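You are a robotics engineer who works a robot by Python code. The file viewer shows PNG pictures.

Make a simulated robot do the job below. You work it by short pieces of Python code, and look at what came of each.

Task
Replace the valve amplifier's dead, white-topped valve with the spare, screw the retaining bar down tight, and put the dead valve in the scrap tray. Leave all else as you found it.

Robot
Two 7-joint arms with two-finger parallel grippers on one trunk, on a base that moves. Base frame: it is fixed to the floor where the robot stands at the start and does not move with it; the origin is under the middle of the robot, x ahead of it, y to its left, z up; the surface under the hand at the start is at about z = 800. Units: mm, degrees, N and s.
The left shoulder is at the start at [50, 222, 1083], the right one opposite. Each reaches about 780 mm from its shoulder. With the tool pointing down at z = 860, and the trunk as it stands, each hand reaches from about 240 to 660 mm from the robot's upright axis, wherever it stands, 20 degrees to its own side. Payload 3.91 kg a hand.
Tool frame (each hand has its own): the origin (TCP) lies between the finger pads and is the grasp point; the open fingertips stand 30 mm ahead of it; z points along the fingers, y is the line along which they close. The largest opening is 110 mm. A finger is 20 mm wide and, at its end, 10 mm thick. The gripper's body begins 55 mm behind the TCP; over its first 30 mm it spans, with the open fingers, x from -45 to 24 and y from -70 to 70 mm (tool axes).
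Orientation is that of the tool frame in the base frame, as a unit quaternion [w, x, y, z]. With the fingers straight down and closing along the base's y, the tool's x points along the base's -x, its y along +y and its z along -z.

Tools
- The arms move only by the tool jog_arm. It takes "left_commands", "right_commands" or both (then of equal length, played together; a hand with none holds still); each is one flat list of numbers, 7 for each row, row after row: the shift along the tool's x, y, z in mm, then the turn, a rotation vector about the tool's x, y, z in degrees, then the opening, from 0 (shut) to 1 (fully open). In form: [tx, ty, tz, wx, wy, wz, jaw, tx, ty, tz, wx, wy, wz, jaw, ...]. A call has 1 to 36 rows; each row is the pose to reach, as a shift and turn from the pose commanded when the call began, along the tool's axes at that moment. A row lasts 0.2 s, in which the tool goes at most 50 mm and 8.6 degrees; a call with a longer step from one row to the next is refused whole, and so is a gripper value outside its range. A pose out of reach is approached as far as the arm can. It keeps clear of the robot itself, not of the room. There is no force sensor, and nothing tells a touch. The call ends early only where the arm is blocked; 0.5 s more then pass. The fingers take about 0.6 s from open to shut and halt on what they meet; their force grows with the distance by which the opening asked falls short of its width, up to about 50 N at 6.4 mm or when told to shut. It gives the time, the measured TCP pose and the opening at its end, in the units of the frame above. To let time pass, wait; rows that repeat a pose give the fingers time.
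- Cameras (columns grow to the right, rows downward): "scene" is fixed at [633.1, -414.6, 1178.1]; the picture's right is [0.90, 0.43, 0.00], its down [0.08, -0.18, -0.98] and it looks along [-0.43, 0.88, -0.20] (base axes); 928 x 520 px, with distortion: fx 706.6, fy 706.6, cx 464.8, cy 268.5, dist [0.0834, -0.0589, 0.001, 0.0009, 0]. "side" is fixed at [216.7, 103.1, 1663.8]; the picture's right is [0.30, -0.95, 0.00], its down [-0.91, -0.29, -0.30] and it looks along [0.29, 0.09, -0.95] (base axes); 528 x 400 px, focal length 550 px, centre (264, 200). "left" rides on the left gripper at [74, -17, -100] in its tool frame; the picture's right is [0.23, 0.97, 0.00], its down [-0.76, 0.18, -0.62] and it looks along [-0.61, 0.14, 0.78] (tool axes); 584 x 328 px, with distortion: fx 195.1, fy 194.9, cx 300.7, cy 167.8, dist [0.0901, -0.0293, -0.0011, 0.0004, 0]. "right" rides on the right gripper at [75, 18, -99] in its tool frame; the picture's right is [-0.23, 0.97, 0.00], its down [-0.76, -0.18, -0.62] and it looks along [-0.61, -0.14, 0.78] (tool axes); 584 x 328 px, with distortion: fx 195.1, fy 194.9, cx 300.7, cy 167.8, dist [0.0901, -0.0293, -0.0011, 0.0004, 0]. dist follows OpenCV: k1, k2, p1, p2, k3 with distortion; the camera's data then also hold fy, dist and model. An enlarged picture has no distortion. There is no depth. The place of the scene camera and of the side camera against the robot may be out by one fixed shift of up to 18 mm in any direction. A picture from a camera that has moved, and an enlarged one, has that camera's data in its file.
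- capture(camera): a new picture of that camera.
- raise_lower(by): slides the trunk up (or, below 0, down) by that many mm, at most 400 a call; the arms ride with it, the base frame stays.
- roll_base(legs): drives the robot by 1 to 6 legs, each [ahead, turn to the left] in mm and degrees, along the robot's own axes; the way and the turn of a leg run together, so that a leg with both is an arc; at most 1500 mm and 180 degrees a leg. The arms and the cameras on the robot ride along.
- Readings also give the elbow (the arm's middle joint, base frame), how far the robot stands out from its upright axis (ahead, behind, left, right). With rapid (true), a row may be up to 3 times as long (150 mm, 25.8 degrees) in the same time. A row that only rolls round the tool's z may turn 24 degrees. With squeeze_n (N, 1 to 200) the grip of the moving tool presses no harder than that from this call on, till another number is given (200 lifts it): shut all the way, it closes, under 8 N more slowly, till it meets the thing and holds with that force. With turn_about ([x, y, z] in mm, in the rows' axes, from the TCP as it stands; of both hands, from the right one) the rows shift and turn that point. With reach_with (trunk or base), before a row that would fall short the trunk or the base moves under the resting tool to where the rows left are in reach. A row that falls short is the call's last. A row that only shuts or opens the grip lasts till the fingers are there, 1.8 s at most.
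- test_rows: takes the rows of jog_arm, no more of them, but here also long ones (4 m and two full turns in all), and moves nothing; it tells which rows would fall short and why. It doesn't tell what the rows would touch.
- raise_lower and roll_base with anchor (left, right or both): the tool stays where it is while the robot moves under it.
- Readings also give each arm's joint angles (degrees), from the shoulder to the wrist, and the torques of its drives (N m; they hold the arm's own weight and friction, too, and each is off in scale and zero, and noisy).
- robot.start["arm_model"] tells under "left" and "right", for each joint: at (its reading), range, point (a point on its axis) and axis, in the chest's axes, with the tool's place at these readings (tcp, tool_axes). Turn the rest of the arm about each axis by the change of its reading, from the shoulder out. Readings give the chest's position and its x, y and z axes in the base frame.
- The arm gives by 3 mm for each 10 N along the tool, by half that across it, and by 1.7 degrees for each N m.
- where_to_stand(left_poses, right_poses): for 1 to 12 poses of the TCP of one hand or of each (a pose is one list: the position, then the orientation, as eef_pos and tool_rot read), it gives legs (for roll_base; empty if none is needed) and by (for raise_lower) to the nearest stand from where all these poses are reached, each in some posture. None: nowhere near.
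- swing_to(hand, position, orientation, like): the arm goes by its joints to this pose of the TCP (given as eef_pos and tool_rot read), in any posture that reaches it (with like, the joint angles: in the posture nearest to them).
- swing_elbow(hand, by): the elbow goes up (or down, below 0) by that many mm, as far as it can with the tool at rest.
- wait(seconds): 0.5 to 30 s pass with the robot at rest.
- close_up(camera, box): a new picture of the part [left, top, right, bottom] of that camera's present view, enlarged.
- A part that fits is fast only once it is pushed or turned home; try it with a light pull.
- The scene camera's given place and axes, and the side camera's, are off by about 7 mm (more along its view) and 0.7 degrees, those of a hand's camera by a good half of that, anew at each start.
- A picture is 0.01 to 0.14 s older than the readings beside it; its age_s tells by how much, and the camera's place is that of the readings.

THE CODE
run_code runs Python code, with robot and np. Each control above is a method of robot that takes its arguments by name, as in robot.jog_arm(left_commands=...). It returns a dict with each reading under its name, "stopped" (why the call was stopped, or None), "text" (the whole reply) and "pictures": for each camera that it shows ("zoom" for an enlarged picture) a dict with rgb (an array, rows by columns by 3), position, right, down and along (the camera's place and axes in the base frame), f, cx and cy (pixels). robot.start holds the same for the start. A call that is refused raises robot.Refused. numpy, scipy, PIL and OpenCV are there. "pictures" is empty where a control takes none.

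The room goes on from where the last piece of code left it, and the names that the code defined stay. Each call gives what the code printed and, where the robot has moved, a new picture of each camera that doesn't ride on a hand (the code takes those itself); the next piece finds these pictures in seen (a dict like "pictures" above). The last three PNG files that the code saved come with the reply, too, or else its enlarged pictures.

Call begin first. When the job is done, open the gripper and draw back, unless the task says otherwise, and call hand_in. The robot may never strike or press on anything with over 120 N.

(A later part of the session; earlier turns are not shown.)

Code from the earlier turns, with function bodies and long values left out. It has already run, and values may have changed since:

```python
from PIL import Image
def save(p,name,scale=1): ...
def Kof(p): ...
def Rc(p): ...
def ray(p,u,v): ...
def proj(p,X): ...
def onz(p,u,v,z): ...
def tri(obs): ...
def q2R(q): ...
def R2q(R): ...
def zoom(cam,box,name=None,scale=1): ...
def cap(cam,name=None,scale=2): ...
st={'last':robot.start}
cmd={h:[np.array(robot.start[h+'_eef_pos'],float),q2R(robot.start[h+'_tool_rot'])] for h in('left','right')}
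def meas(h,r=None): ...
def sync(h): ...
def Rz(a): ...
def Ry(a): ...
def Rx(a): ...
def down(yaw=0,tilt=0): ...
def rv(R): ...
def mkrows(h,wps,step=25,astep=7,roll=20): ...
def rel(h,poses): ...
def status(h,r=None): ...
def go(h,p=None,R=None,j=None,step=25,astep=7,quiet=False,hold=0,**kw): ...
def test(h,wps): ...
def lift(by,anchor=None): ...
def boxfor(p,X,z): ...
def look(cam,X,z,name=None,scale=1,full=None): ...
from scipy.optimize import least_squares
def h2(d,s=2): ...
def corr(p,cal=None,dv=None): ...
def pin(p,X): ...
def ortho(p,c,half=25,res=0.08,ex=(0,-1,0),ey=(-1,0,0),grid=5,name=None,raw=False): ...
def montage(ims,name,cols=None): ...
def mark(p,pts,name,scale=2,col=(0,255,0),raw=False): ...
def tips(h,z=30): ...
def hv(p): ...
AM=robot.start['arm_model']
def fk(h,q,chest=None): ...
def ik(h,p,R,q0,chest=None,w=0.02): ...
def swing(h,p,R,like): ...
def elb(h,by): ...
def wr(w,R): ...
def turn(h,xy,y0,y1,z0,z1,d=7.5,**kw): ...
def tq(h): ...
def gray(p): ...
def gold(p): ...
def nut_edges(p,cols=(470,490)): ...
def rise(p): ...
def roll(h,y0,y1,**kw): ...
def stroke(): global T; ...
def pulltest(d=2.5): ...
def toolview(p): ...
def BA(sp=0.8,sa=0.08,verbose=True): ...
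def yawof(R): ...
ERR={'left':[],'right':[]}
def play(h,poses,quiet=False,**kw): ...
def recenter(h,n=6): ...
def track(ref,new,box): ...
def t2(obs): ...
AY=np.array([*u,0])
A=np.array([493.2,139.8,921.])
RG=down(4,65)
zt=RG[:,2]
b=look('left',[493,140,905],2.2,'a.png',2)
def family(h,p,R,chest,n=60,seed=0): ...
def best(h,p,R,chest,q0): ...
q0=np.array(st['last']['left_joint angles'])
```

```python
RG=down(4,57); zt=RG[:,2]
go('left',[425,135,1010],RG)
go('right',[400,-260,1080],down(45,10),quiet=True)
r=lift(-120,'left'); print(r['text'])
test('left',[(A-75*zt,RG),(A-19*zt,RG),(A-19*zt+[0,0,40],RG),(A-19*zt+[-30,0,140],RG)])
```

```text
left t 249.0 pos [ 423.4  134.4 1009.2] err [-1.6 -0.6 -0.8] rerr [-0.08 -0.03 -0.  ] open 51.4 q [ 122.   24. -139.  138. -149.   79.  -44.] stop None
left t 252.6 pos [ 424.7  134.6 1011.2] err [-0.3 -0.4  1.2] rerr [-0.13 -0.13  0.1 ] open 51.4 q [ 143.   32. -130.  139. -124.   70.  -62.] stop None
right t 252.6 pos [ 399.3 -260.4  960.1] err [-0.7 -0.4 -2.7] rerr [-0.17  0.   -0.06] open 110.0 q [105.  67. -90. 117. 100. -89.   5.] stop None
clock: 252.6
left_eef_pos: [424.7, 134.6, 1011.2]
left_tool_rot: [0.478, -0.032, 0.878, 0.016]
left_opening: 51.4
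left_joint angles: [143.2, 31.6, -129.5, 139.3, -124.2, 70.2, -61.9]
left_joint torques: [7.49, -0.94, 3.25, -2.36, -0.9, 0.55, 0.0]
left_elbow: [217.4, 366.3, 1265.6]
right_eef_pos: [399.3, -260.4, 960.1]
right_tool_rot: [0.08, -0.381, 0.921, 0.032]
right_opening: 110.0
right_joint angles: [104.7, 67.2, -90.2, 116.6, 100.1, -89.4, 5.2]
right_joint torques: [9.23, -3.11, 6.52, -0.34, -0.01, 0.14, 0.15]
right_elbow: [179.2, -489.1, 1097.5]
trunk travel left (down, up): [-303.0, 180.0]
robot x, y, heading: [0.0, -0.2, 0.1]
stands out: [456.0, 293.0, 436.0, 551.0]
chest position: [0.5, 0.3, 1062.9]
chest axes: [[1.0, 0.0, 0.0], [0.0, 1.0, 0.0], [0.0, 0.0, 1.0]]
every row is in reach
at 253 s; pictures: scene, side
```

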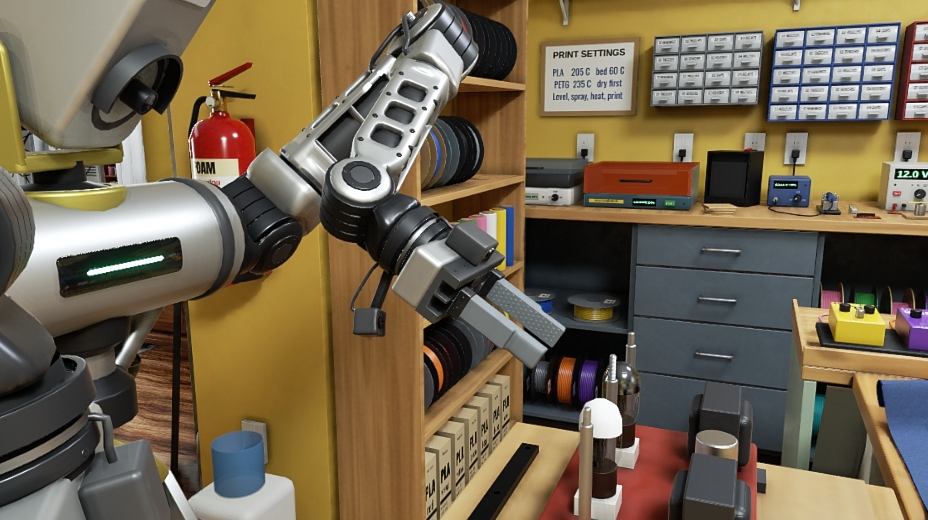

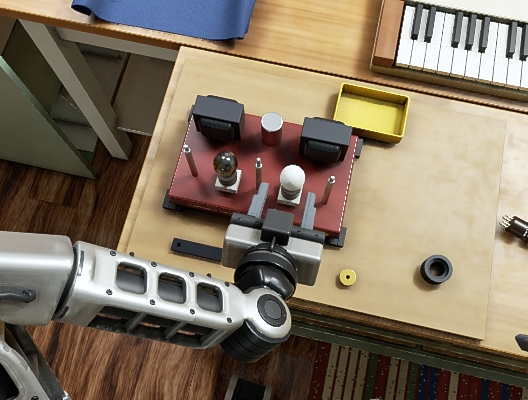

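```python
ERR['left'].clear()
go('left',A-80*zt,RG,step=15)
go('left',A-55*zt,RG,step=8)
b=look('left',[493,140,910],1.8)
def valve_pts(c,a=(0,0,1),n=12):
    a=np.array(a,float); e1=np.cross(a,[0.3,0.5,0.1]); e1/=np.linalg.norm(e1); e2=np.cross(a,e1); P=[]
    for z,r in ((0,15),(23,15),(33,18),(56,18)):
        for k in range(n): P.append(np.array(c)+z*a+r*(np.cos(2*np.pi*k/n)*e1+np.sin(2*np.pi*k/n)*e2))
    return P+[np.array(c)+82*a]
mark(hv(b),valve_pts([493.2,139.8,872]),'a.png')
I=ortho(hv(b),[493.2,139.8,910],(45,50),res=0.125,ex=-AY,ey=(0,0,-1),name='b.png')
s=look('side',[485,140,925],5,'c.png',1.5)
```

```text
left t 253.7 pos [425.  134.7 964.9] err [-1.27 -0.42  0.33] rerr [-0.02 -0.13 -0.1 ] open 51.4 q [ 134.   30. -131.  140. -134.   75.  -57.] stop None
left t 255.0 pos [445.4 136.4 950. ] err [-1.79 -0.18 -0.96] rerr [-0.02 -0.13 -0.1 ] open 51.4 q [ 127.   32. -129.  136. -138.   75.  -60.] stop None
at 255 s; pictures: scene, side, a.png, b.png, c.png
```

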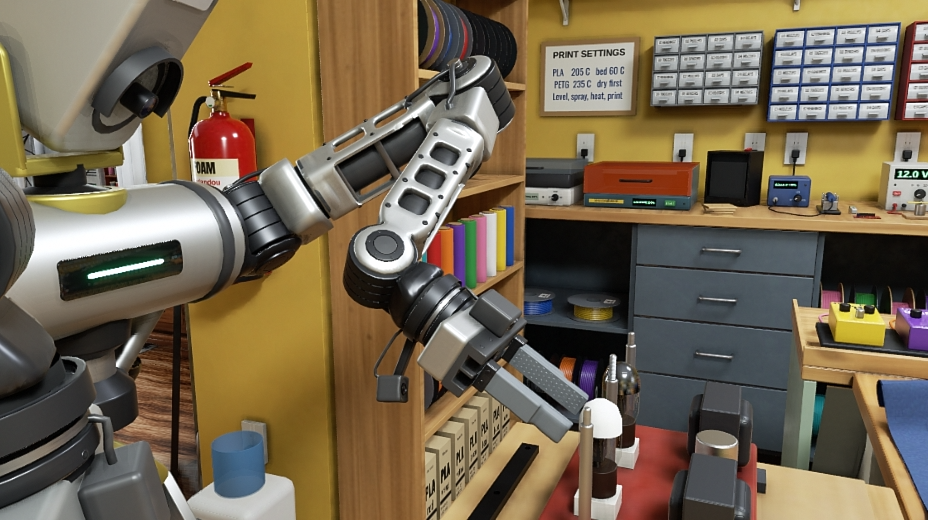

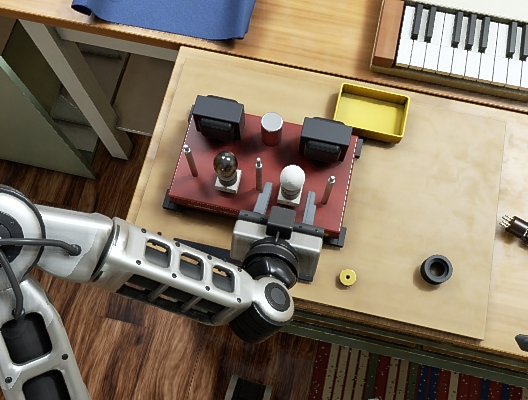

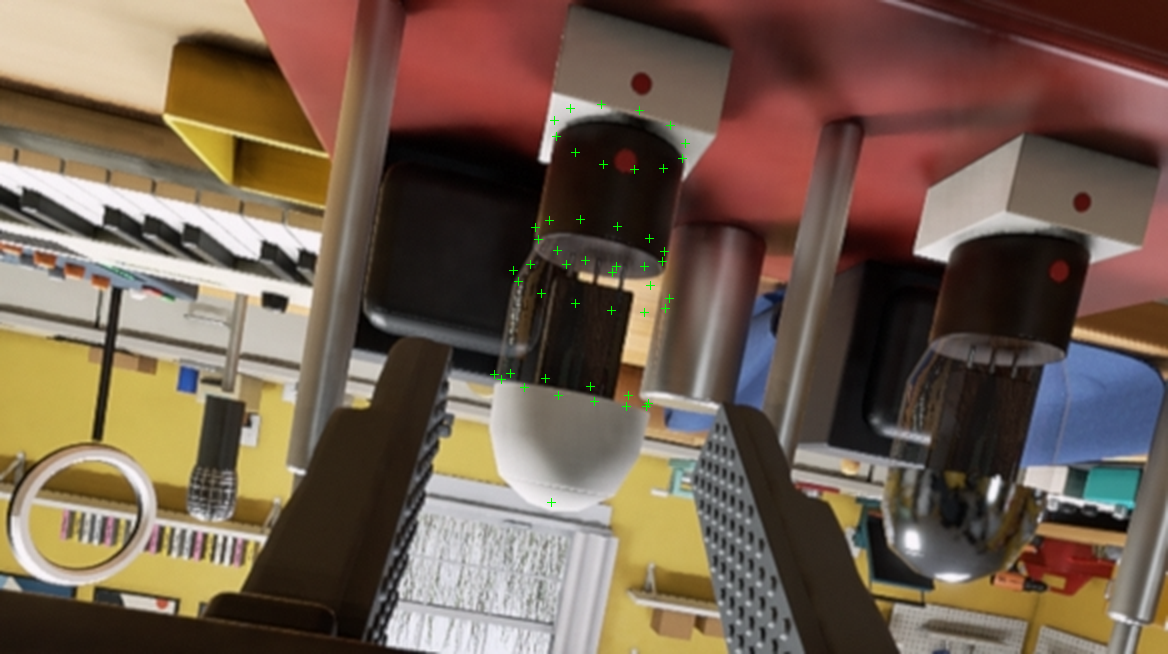

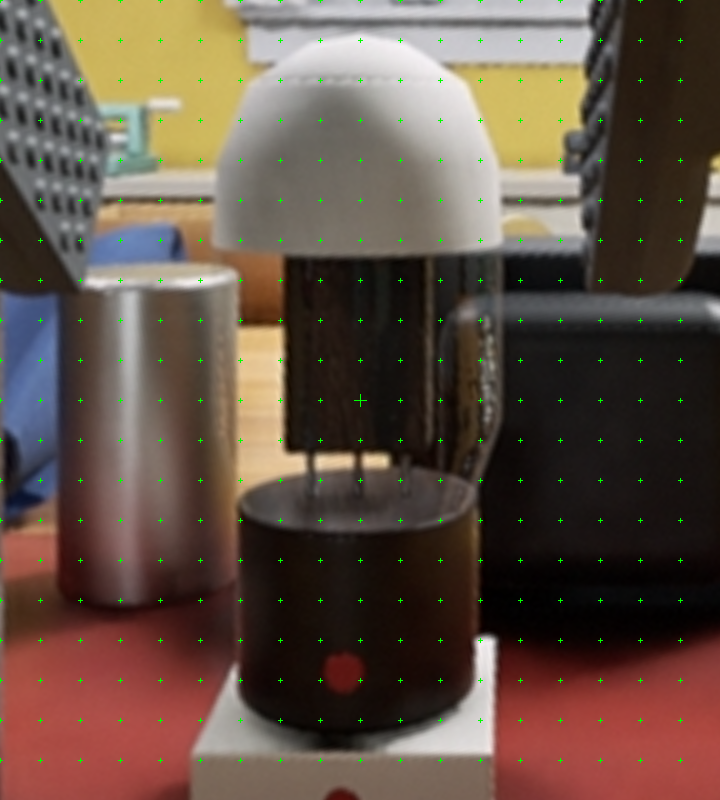

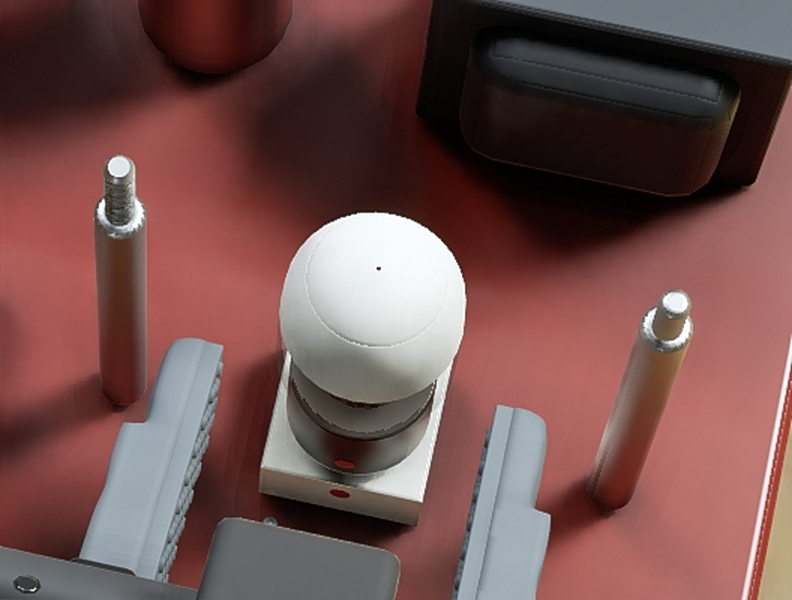

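```python
SCB=boxfor(cap('scene'),[493,140,895],6)
SEAT={'scene':zoom('scene',SCB),'side':s,'left':b}; SEAT['scene']['cam']='scene'
A=np.array([493.6,140.0,921.])
go('left',A-19*zt,RG,step=6)
go('left',j=0.0,hold=3,squeeze_n=18); tq('left')
G0=look('left',[493,140,900],2,'a.png',1.5)
s=zoom('scene',SCB,'b.png')
```

```text
left t 256.8 pos [475.8 140.  930.6] err [-1.9   1.11 -0.75] rerr [-0.08 -0.13 -0.  ] open 51.4 q [ 120.   34. -129.  130. -143.   73.  -63.] stop None
left t 258.7 pos [475.6 138.8 930.3] err [-2.1  -0.09 -1.05] rerr [-0.13 -0.13 -0.16] open 35.5 q [ 120.   34. -129.  130. -143.   73.  -63.] stop None
   tq [9.95, -0.37, 4.49, -1.02, -0.78, 0.45, -0.03]
at 259 s; pictures: scene, side, a.png, b.png
```

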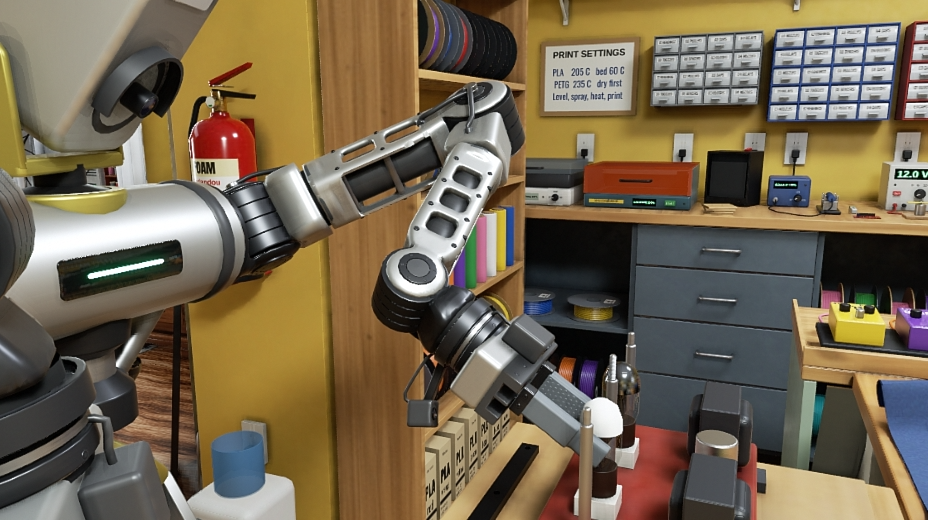

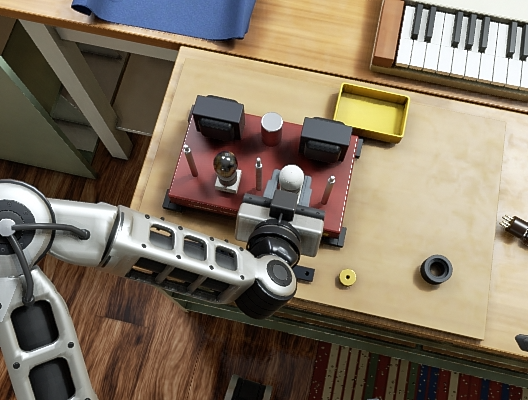

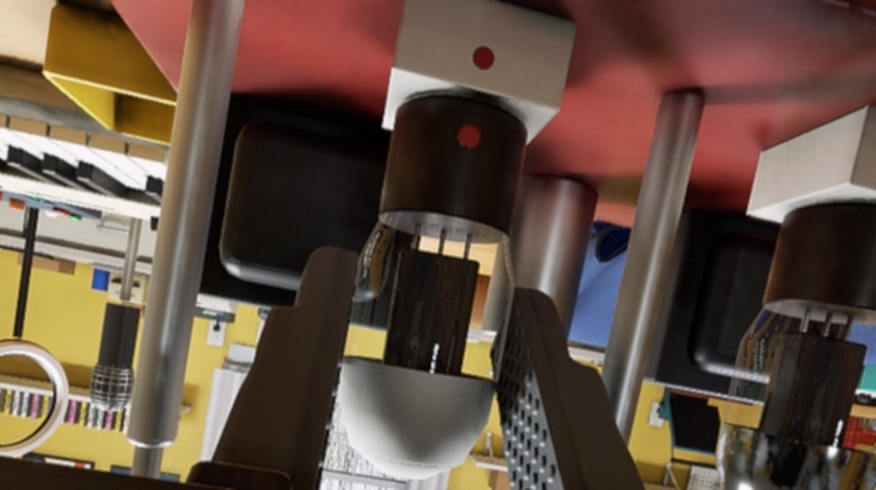

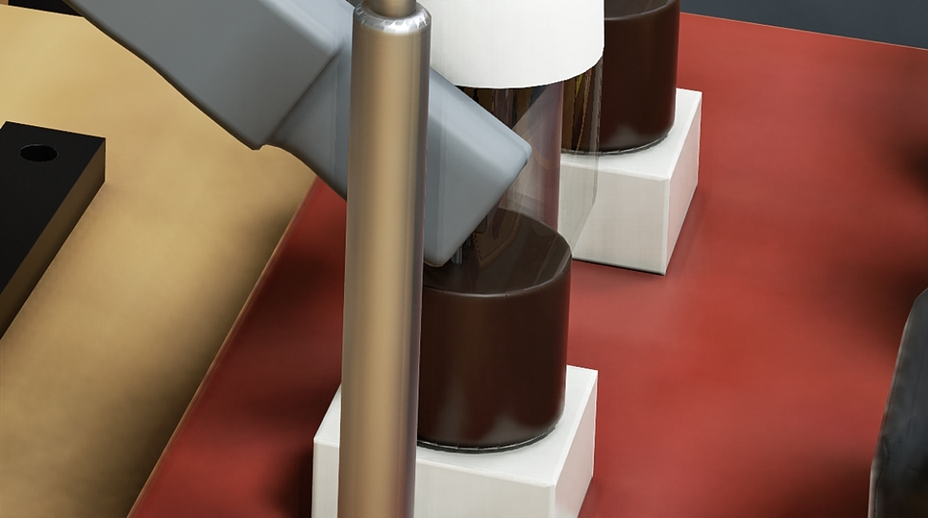

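```python
P0=cmd['left'][0].copy(); ref=s
for dz in (2,4,6,8):
    go('left',P0+[0,0,dz],step=1,quiet=True); n=zoom('scene',SCB)
    print(dz,meas('left')[0]-P0,'valve',track(ref,n,(500,255,580,320)),'finger',track(ref,n,(215,100,300,160)),st['last']['left_opening'],st['last']['left_joint torques'])
save(n,'a.png'); g=look('left',[493,140,900],2,'b.png',1.5)
```

```text
2 [-1.9  -0.09 -0.95] valve (array([0.16, 0.13], dtype=float32), 1.0) finger (array([ 0.3 , -0.15], dtype=float32), 1.0) 35.5 [12.09, 0.88, 5.44, -2.42, -1.37, 1.02, -0.12]
4 [-1.5   0.51  1.05] valve (array([ 3.61, -3.23], dtype=float32), 0.93) finger (array([ 7.71, -9.84], dtype=float32), 0.99) 35.0 [15.29, 1.01, 7.78, -3.36, -2.89, 1.45, -0.04]
6 [-0.   -1.09  6.55] valve (array([ 4.02, 14.6 ], dtype=float32), 0.84) finger (array([ 15.13, -43.22], dtype=float32), 0.99) 35.2 [12.46, 0.84, 5.67, -2.57, -1.79, 1.21, -0.05]
8 [ 0.1  -1.49  8.75] valve (array([5.04, 0.82], dtype=float32), 0.87) finger (array([ 14.62, -51.66], dtype=float32), 0.98) 35.2 [11.89, 0.16, 5.47, -2.39, -1.58, 0.97, -0.08]
at 263 s; pictures: scene, side, a.png, b.png
```

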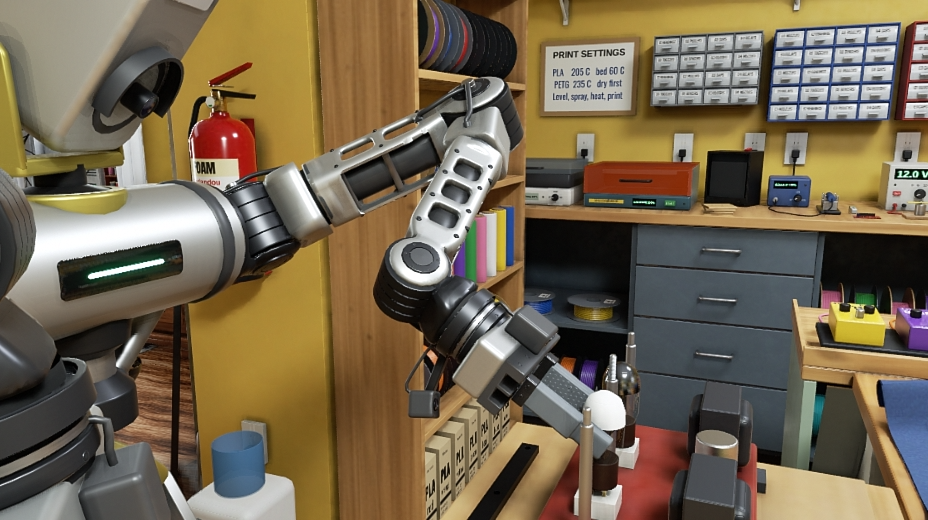

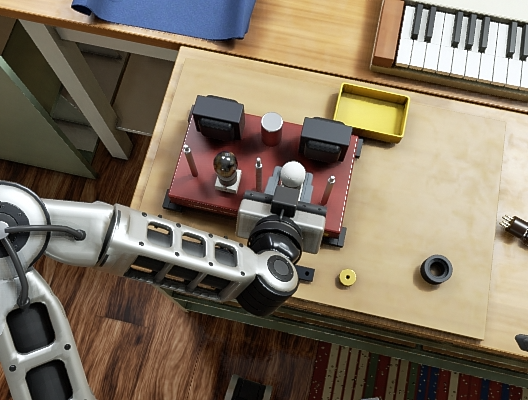

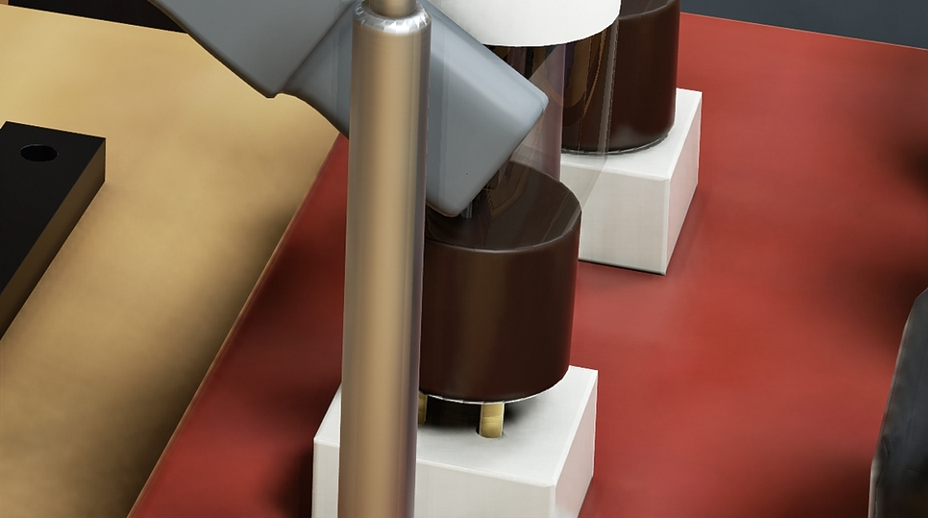

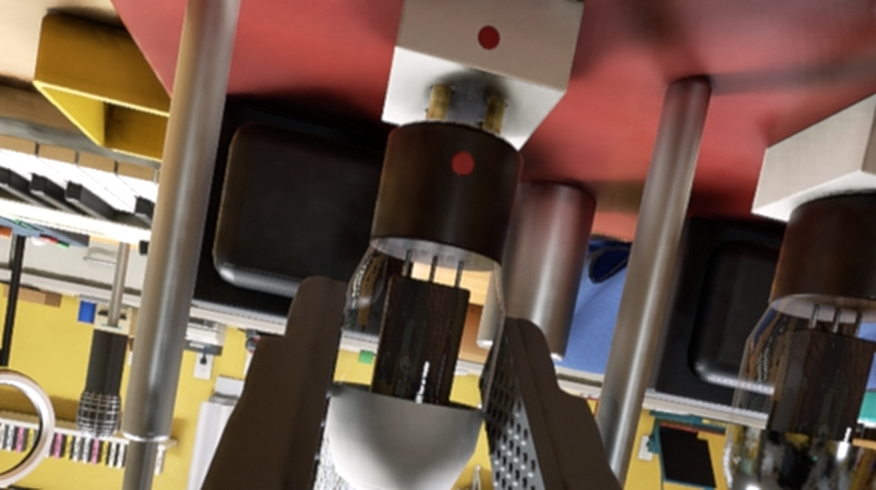

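```python
go('left',P0+[-1,0,20],step=2); tq('left')
n=zoom('scene',SCB,'a.png'); g=look('left',[493,140,880],4); ortho(hv(g),[493.2,139.8,885],(30,28),res=0.08,ex=-AY,ey=(0,0,-1),name='b.png',grid=0)
go('left',P0+[-1,0,40],step=5,quiet=True)
go('left',P0+[-10,0,150],step=15)
```

```text
left t 264.3 pos [475.1 139.9 952.1] err [-1.6   1.01  0.75] rerr [0.01 0.13 0.05] open 35.2 q [ 124.   35. -127.  130. -139.   73.  -66.] stop None
   tq [10.37, 0.18, 4.79, -1.45, -0.84, 0.41, -0.09]
left t 267.5 pos [ 465.2  138.6 1083.2] err [-2.5  -0.29  1.85] rerr [0.11 0.13 0.11] open 35.2 q [ 140.   39. -116.  126. -113.   72.  -85.] stop None
at 267 s; pictures: scene, side, a.png, b.png
```

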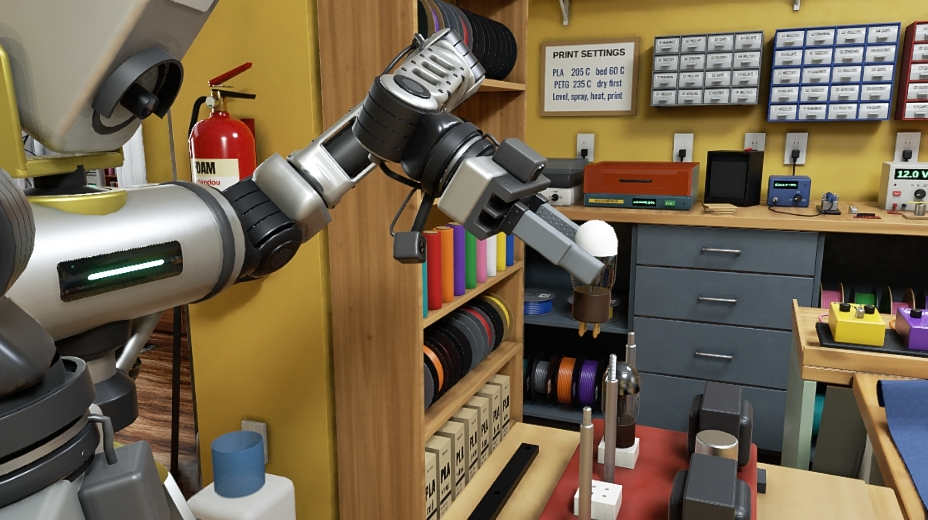

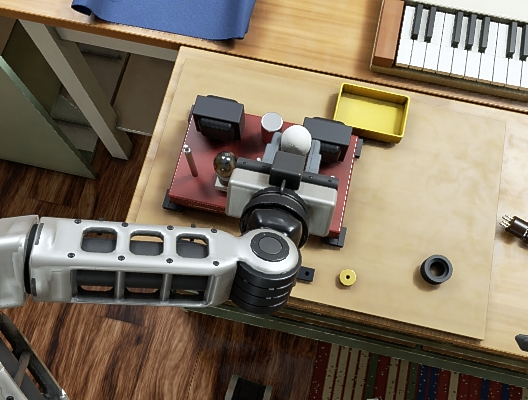

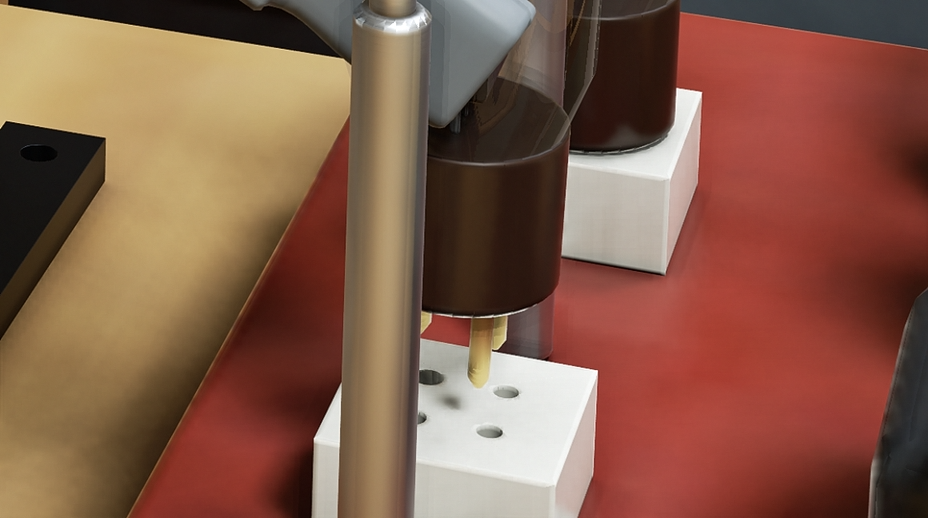

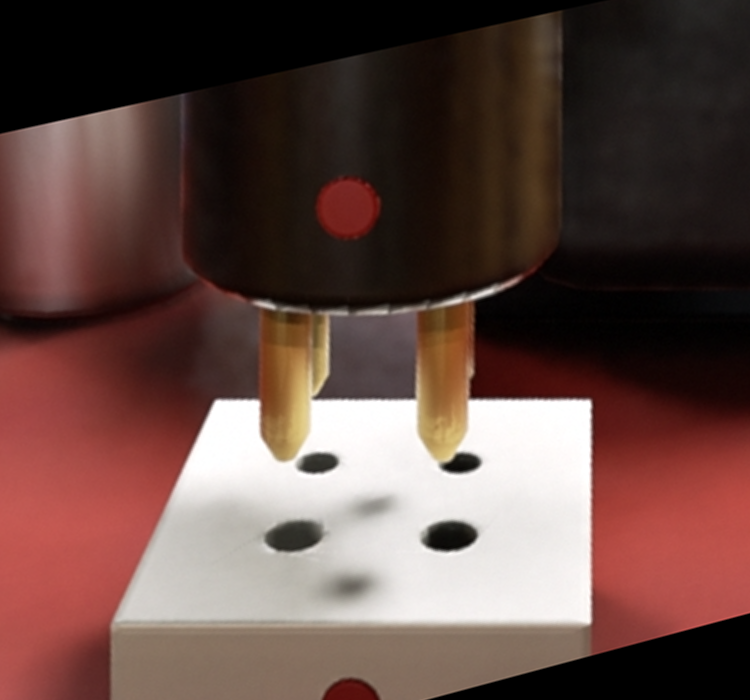

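```python
SOCK_SCENE=zoom('scene',SCB); SOCK_SCENE['cam']='scene'
r=lift(100,'left')
go('left',[450,140,1090],down(4,0)); 
roll('left',4,94)
RT=down(94,-33)
go('left',[450,150,1070],RT)
SOCK_SIDE=look('side',[493,140,872],6)
def drive(legs,anchor=None):
    b0=np.array(st['last']['robot x, y, heading'])
    r=robot.roll_base(legs=legs,**({'anchor':anchor} if anchor else {})); st['last']=r; b1=np.array(r['robot x, y, heading']); print('base',b0,b1,r['stopped'])
    Rb=Rz(b1[2]-b0[2])
    for h in cmd:
        if anchor not in (h,'both'):
            cmd[h][0]=Rb@(cmd[h][0]-[b0[0],b0[1],0])+[b1[0],b1[1],0]; cmd[h][1]=Rb@cmd[h][1]
        status(h); ERR[h].clear()
    return r
r=drive([[130,0]]); print(r['text'])
g=look('left',cmd['left'][0]+19*RT[:,2],1.5,'a.png',1.5)
```

```text
left t 269.5 pos [ 466.8  138.6 1080.8] err [-0.9  -0.29 -0.55] rerr [0.01 0.13 0.05] open 35.2 q [ 129.   36. -124.  132. -132.   73.  -70.] stop None
right t 269.5 pos [ 398.  -259.9 1060.6] err [-2.   0.1  0.9] rerr [-0.17  0.   -0.06] open 110.0 q [105.  67. -90. 116. 101. -90.   5.] stop None
left t 271.8 pos [ 447.   139.  1092.6] err [-3.  -1.   2.6] rerr [-0.34 -0.13  0.01] open 35.2 q [ 125.   32. -114.   96.  -62.   84. -121.] stop None
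left t 273.5 pos [ 448.1  140.  1089.5] err [-1.9  0.  -0.5] rerr [-0.16 -0.01  0.05] open 35.2 q [ 133.   28. -126.   95.  -53.   76.  -35.] stop None
left t 274.9 pos [ 448.8  149.3 1070. ] err [-1.2 -0.7  0. ] rerr [-0.2  -0.01 -0.03] open 35.2 q [ 122.   51. -119.  102.  -47.   59.  -49.] stop None
base [ 0.  -0.2  0.1] [53.7 -1.8  0.2] stopped in leg 1: the robot was blocked (the scanner: something stands in the base's way); the commanded pose is now the measured one
left t 278.5 pos [ 503.4  150.9 1068.9] err [-0.04  1.71 -1.1 ] rerr [-0.15 -0.02  0.13] open 35.2 q [ 122.   51. -119.  102.  -47.   59.  -49.] stop stopped in leg 1: the robot was blocked (the scanner: something stands in the base's way); the commanded pose is now the measured one
right t 278.5 pos [ 453.6 -260.3 1060.6] err [-0.55  0.6   0.9 ] rerr [-0.07  0.03 -0.  ] open 110.0 q [105.  67. -90. 116. 100. -90.   5.] stop stopped in leg 1: the robot was blocked (the scanner: something stands in the base's way); the commanded pose is now the measured one
clock: 278.5
left_eef_pos: [503.4, 150.9, 1068.9]
left_tool_rot: [0.194, 0.702, -0.652, 0.209]
left_opening: 35.2
left_joint angles: [121.9, 51.1, -119.1, 102.3, -47.0, 59.1, -49.2]
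left_joint torques: [10.59, -1.91, 5.88, -1.68, 0.36, -0.37, -0.05]
left_elbow: [281.7, 443.4, 1258.4]
right_eef_pos: [453.6, -260.3, 1060.6]
right_tool_rot: [0.08, -0.382, 0.92, 0.033]
right_opening: 110.0
right_joint angles: [105.0, 67.1, -89.9, 116.4, 100.5, -89.9, 5.2]
right_joint torques: [9.79, -3.53, 6.75, -0.61, 0.04, 0.08, 0.19]
right_elbow: [232.4, -490.5, 1194.9]
trunk travel left (down, up): [-402.0, 80.0]
robot x, y, heading: [53.7, -1.8, 0.2]
stands out: [504.0, 293.0, 515.0, 551.0]
chest position: [53.9, 0.5, 1161.0]
chest axes: [[1.0, 0.0, 0.0], [0.0, 1.0, 0.0], [0.0, 0.0, 1.0]]
stopped in leg 1: the robot was blocked (the scanner: something stands in the base's way); the commanded pose is now the measured one
at 278 s; pictures: scene, side, a.png
```

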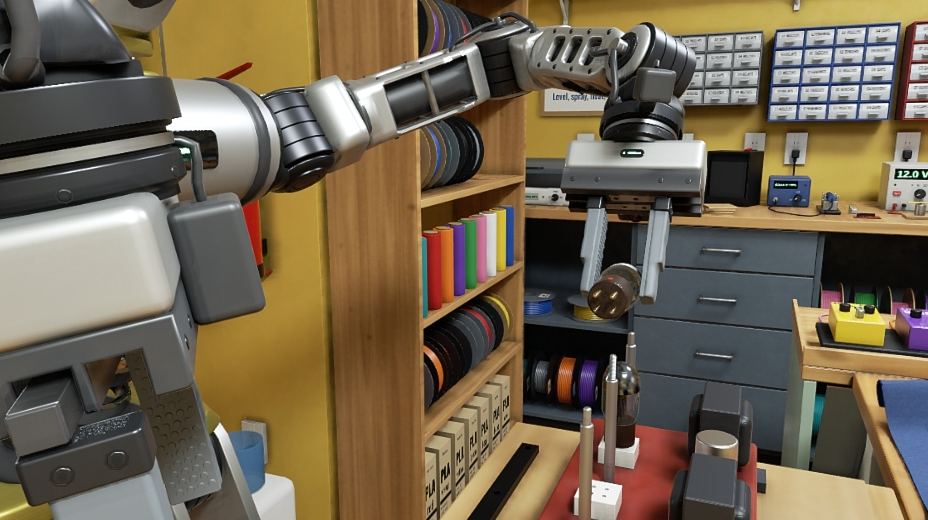

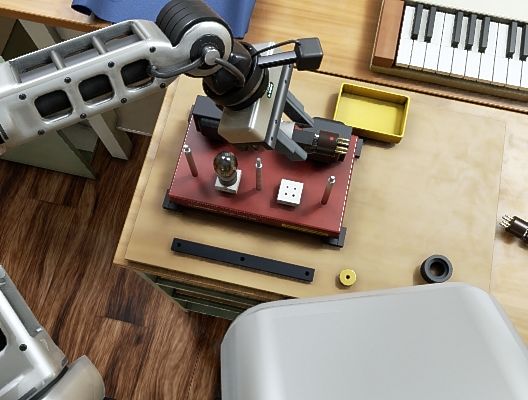

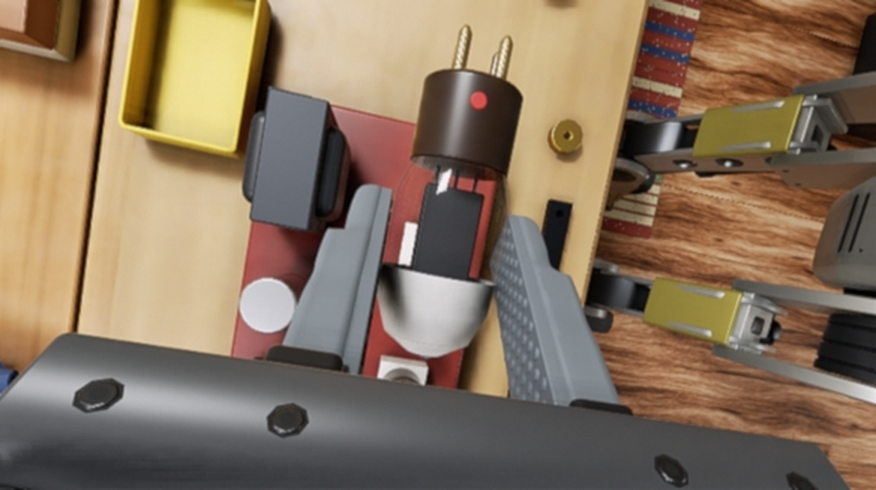

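```python
r=drive([[-14,0],[0,-18]]); print(r['chest position'])
TC_=np.array([684.8,48.8,0])
def tray_tcp(zaxis,along=17): return np.array([TC_[0],TC_[1],zaxis])+along*AY-19*RT[:,2]
test('left',[([560,80,1060],RT),(tray_tcp(1000),RT),(tray_tcp(900),RT),(tray_tcp(832),RT)])
```

```text
base [53.7 -1.8  0.2] [ 37.3  -2.1 -17.3] None
left t 280.4 pos [ 514.3    6.4 1069.4] err [ 2.68 -0.26 -0.6 ] rerr [-0.11 -0.1  -0.12] open 35.2 q [ 122.   51. -119.  102.  -47.   59.  -49.] stop None
right t 280.4 pos [ 341.1 -368.6 1058.9] err [-0.21  1.03 -0.8 ] rerr [-0.08  0.06 -0.31] open 110.0 q [105.  67. -90. 116. 100. -90.   5.] stop None
[40.6, -0.0, 1159.5]
every row is in reach
at 280 s; pictures: scene, side
```

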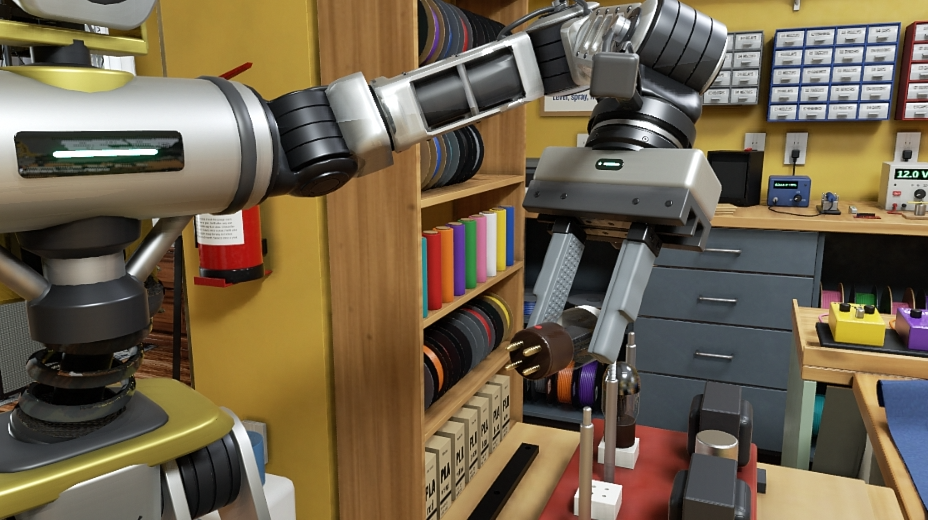

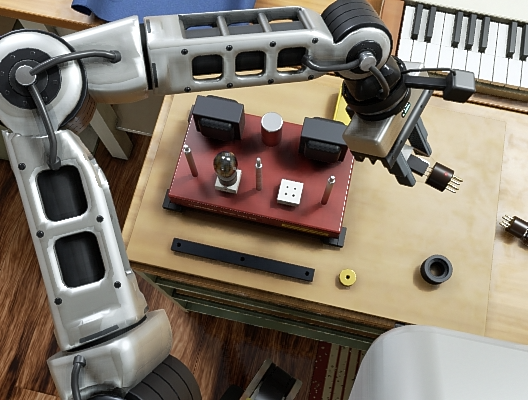

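```python
go('left',[600,70,1060],RT,quiet=True)
go('left',tray_tcp(1010,15),RT); print(st['last']['left_elbow'])
go('left',tray_tcp(930,15),RT,step=15); print(st['last']['left_elbow'])
go('left',tray_tcp(885,15),RT,step=10); print(st['last']['left_elbow'],st['last']['chest position'])
g=look('left',[685,49,850],1.5); 
montage([ortho(hv(g),[684.8,48.8,842],(75,55),res=0.2,grid=10),ortho(hv(g),[684.8,48.8,885],(75,55),res=0.2,grid=10)],'a.png')
s=look('scene',[660,90,920],2.2,'b.png')
```

```text
left t 283.1 pos [ 686.3   72.6 1025.2] err [ 3.26 -1.49 -0.73] rerr [-0.13  0.02 -0.2 ] open 35.2 q [ 106.   43. -117.   61.  -42.   65.  -63.] stop None
[424.6, 310.1, 1216.3]
left t 284.8 pos [684.5  73.  946.5] err [ 1.46 -1.09  0.57] rerr [-0.13  0.02 -0.2 ] open 35.2 q [  98.   43. -118.   61.  -41.   57.  -68.] stop None
[433.2, 305.8, 1183.0]
left t 286.3 pos [685.5  71.9 900.2] err [ 2.46 -2.19 -0.73] rerr [-0.2  -0.06 -0.18] open 35.2 q [  92.   41. -117.   58.  -41.   54.  -72.] stop None
[436.7, 302.0, 1157.3] [39.8, 1.2, 1159.3]
at 286 s; pictures: scene, side, a.png, b.png
```

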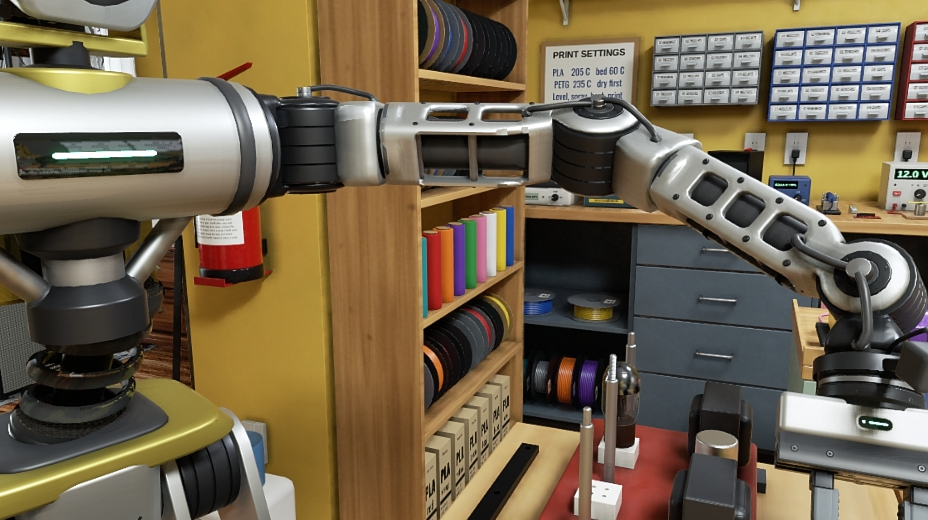

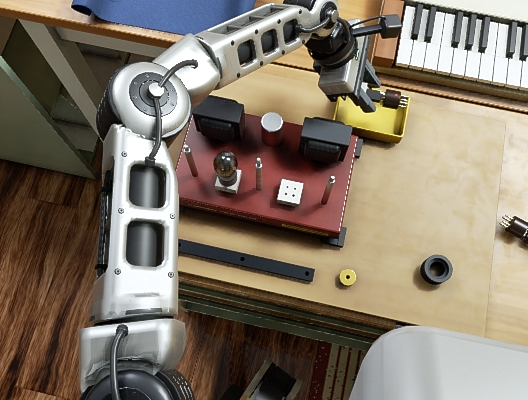

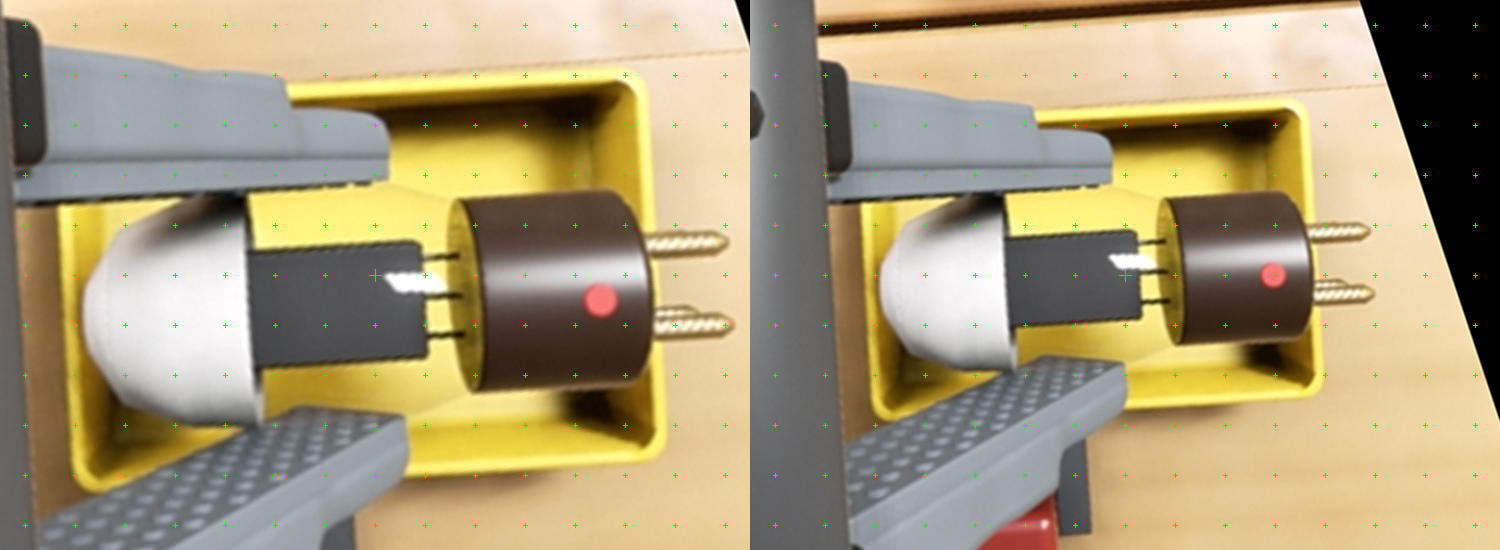

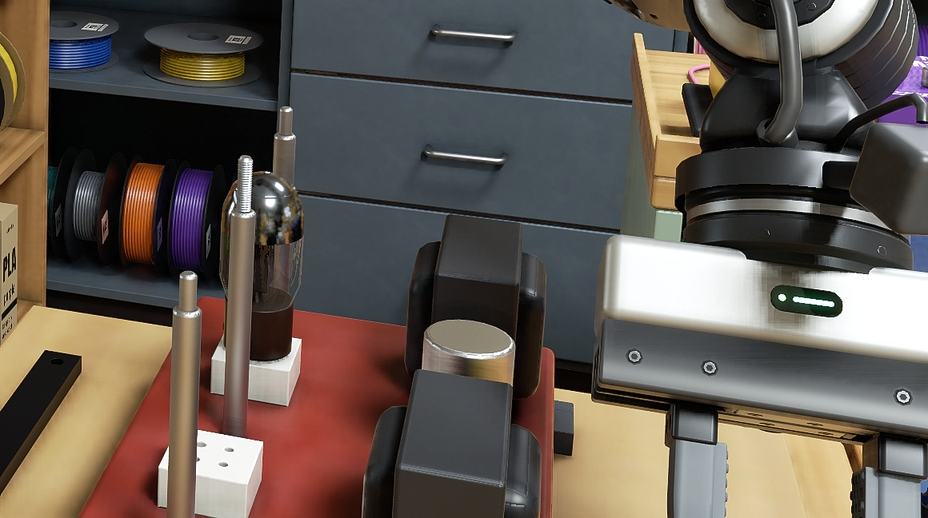

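```python
go('right',[470,-260,1020],down(45,10),quiet=True)
test('right',[([520,-200,930],down(62,45))])
go('right',[520,-200,930],down(62,45))
off=np.array([-0.7,2,0])
go('left',tray_tcp(858,15)+off,RT,step=5)
a=look('right',[670,60,860],3.2); Image.fromarray(a['rgb'][::-1,::-1].astype(np.uint8)).resize((1168,656),Image.LANCZOS).save('a.png')
g=look('left',[685,49,850],1.3); ortho(hv(g),[684.8,48.8,842],(75,55),res=0.2,grid=10,name='b.png')
```

```text
every row is in reach
right t 289.8 pos [ 521.7 -201.7  931.4] err [ 1.7 -1.7  1.4] rerr [-0.02 -0.15 -0.49] open 110.0 q [ 70.  36. -80.  85. 102. -50. -42.] stop None
left t 291.4 pos [685.3  76.1 874.1] err [2.96 0.01 0.17] rerr [-0.07 -0.03 -0.1 ] open 35.2 q [  87.   40. -116.   54.  -40.   52.  -75.] stop None
at 291 s; pictures: scene, side, a.png, b.png
```

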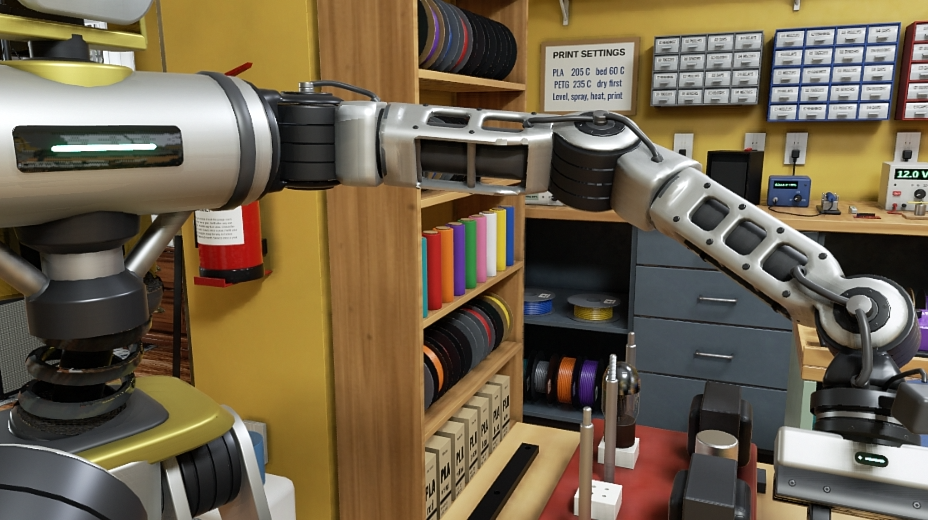

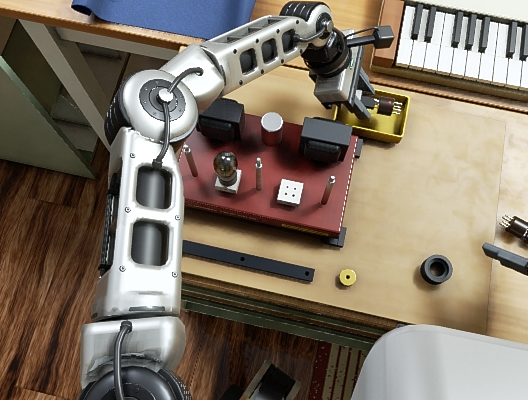

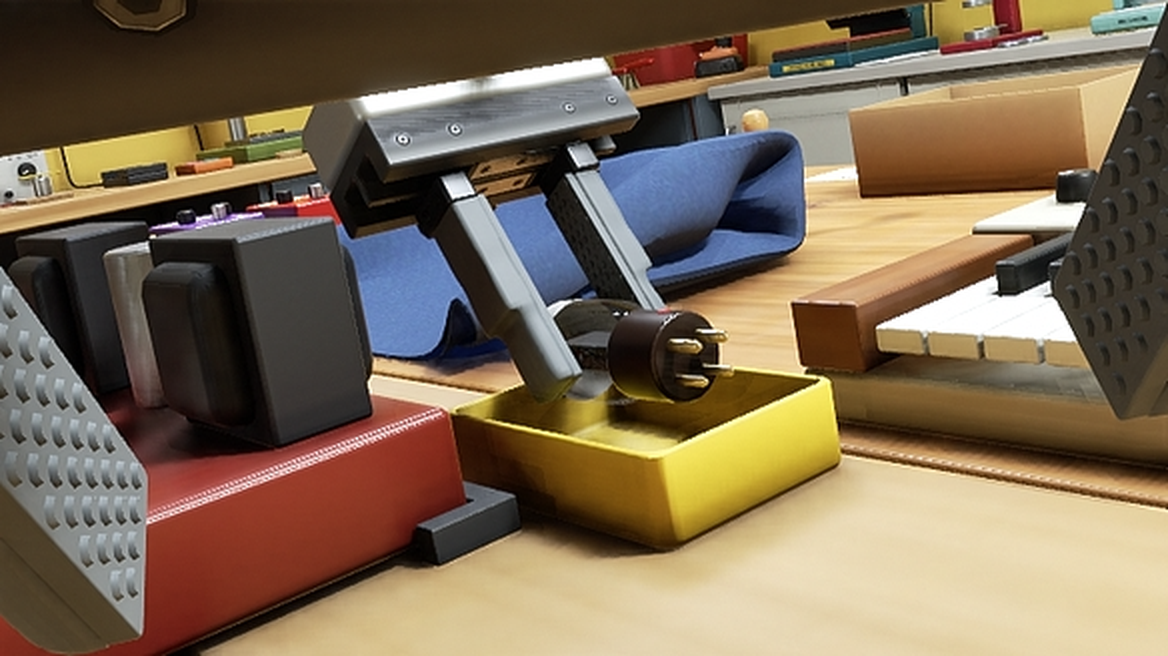

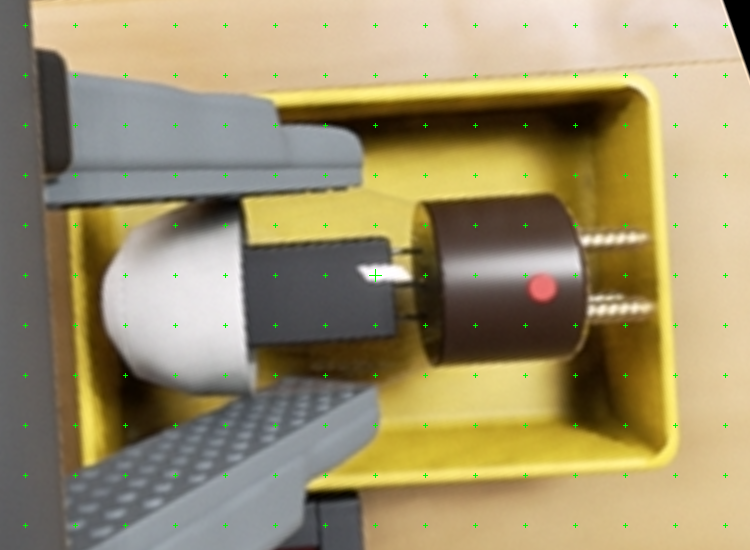

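```python
off=np.array([-1.5,1,0])
go('left',tray_tcp(842,15)+off,RT,step=3)
BX=boxfor(cap('right'),[670,60,855],3.2); ref=zoom('right',BX)
uv=pin(corr({**ref,'cam':'right'}),cmd['left'][0]-70*RT[:,2]+[-40,-20,0])[0]; print(uv)
bx=(int(uv[0]-30),int(uv[1]-20),int(uv[0]+30),int(uv[1]+20))
for z in (837,834,832,830.5):
    go('left',tray_tcp(z,15)+off,step=1.5,quiet=True); n=zoom('right',BX); print(z,meas('left')[0]-cmd['left'][0],track(ref,n,bx),st['last']['left_joint torques'])
Image.fromarray(n['rgb'][::-1,::-1].astype(np.uint8)).resize((1168,656),Image.LANCZOS).save('a.png')
g=look('left',[685,49,835],1.3); ortho(hv(g),[684.8,48.8,842],(75,55),res=0.2,grid=10,name='b.png')
```

```text
left t 293.0 pos [684.3  72.9 859. ] err [ 2.76 -2.19  1.07] rerr [-0.07 -0.03 -0.1 ] open 35.2 q [  85.   39. -115.   53.  -40.   51.  -76.] stop None
[378.43 226.27]
837 [ 3.06 -0.69  0.27] (array([-2.04, -7.09], dtype=float32), 0.99) [13.7, 0.76, 4.73, -1.2, 0.51, -0.04, -0.09]
834 [ 2.86 -1.09  0.87] (array([ -3.2 , -10.34], dtype=float32), 0.98) [12.6, 0.8, 3.63, -0.5, 0.2, -0.05, -0.02]
832 [ 2.86 -1.09  2.87] (array([ -3.32, -10.48], dtype=float32), 0.96) [11.02, 1.24, 3.27, -1.33, 0.02, -0.06, -0.1]
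830.5 [ 2.86 -0.99  4.27] (array([ -3.43, -11.12], dtype=float32), 0.98) [9.71, 0.93, 2.52, -1.29, -0.26, -0.12, -0.12]
at 296 s; pictures: scene, side, a.png, b.png
```

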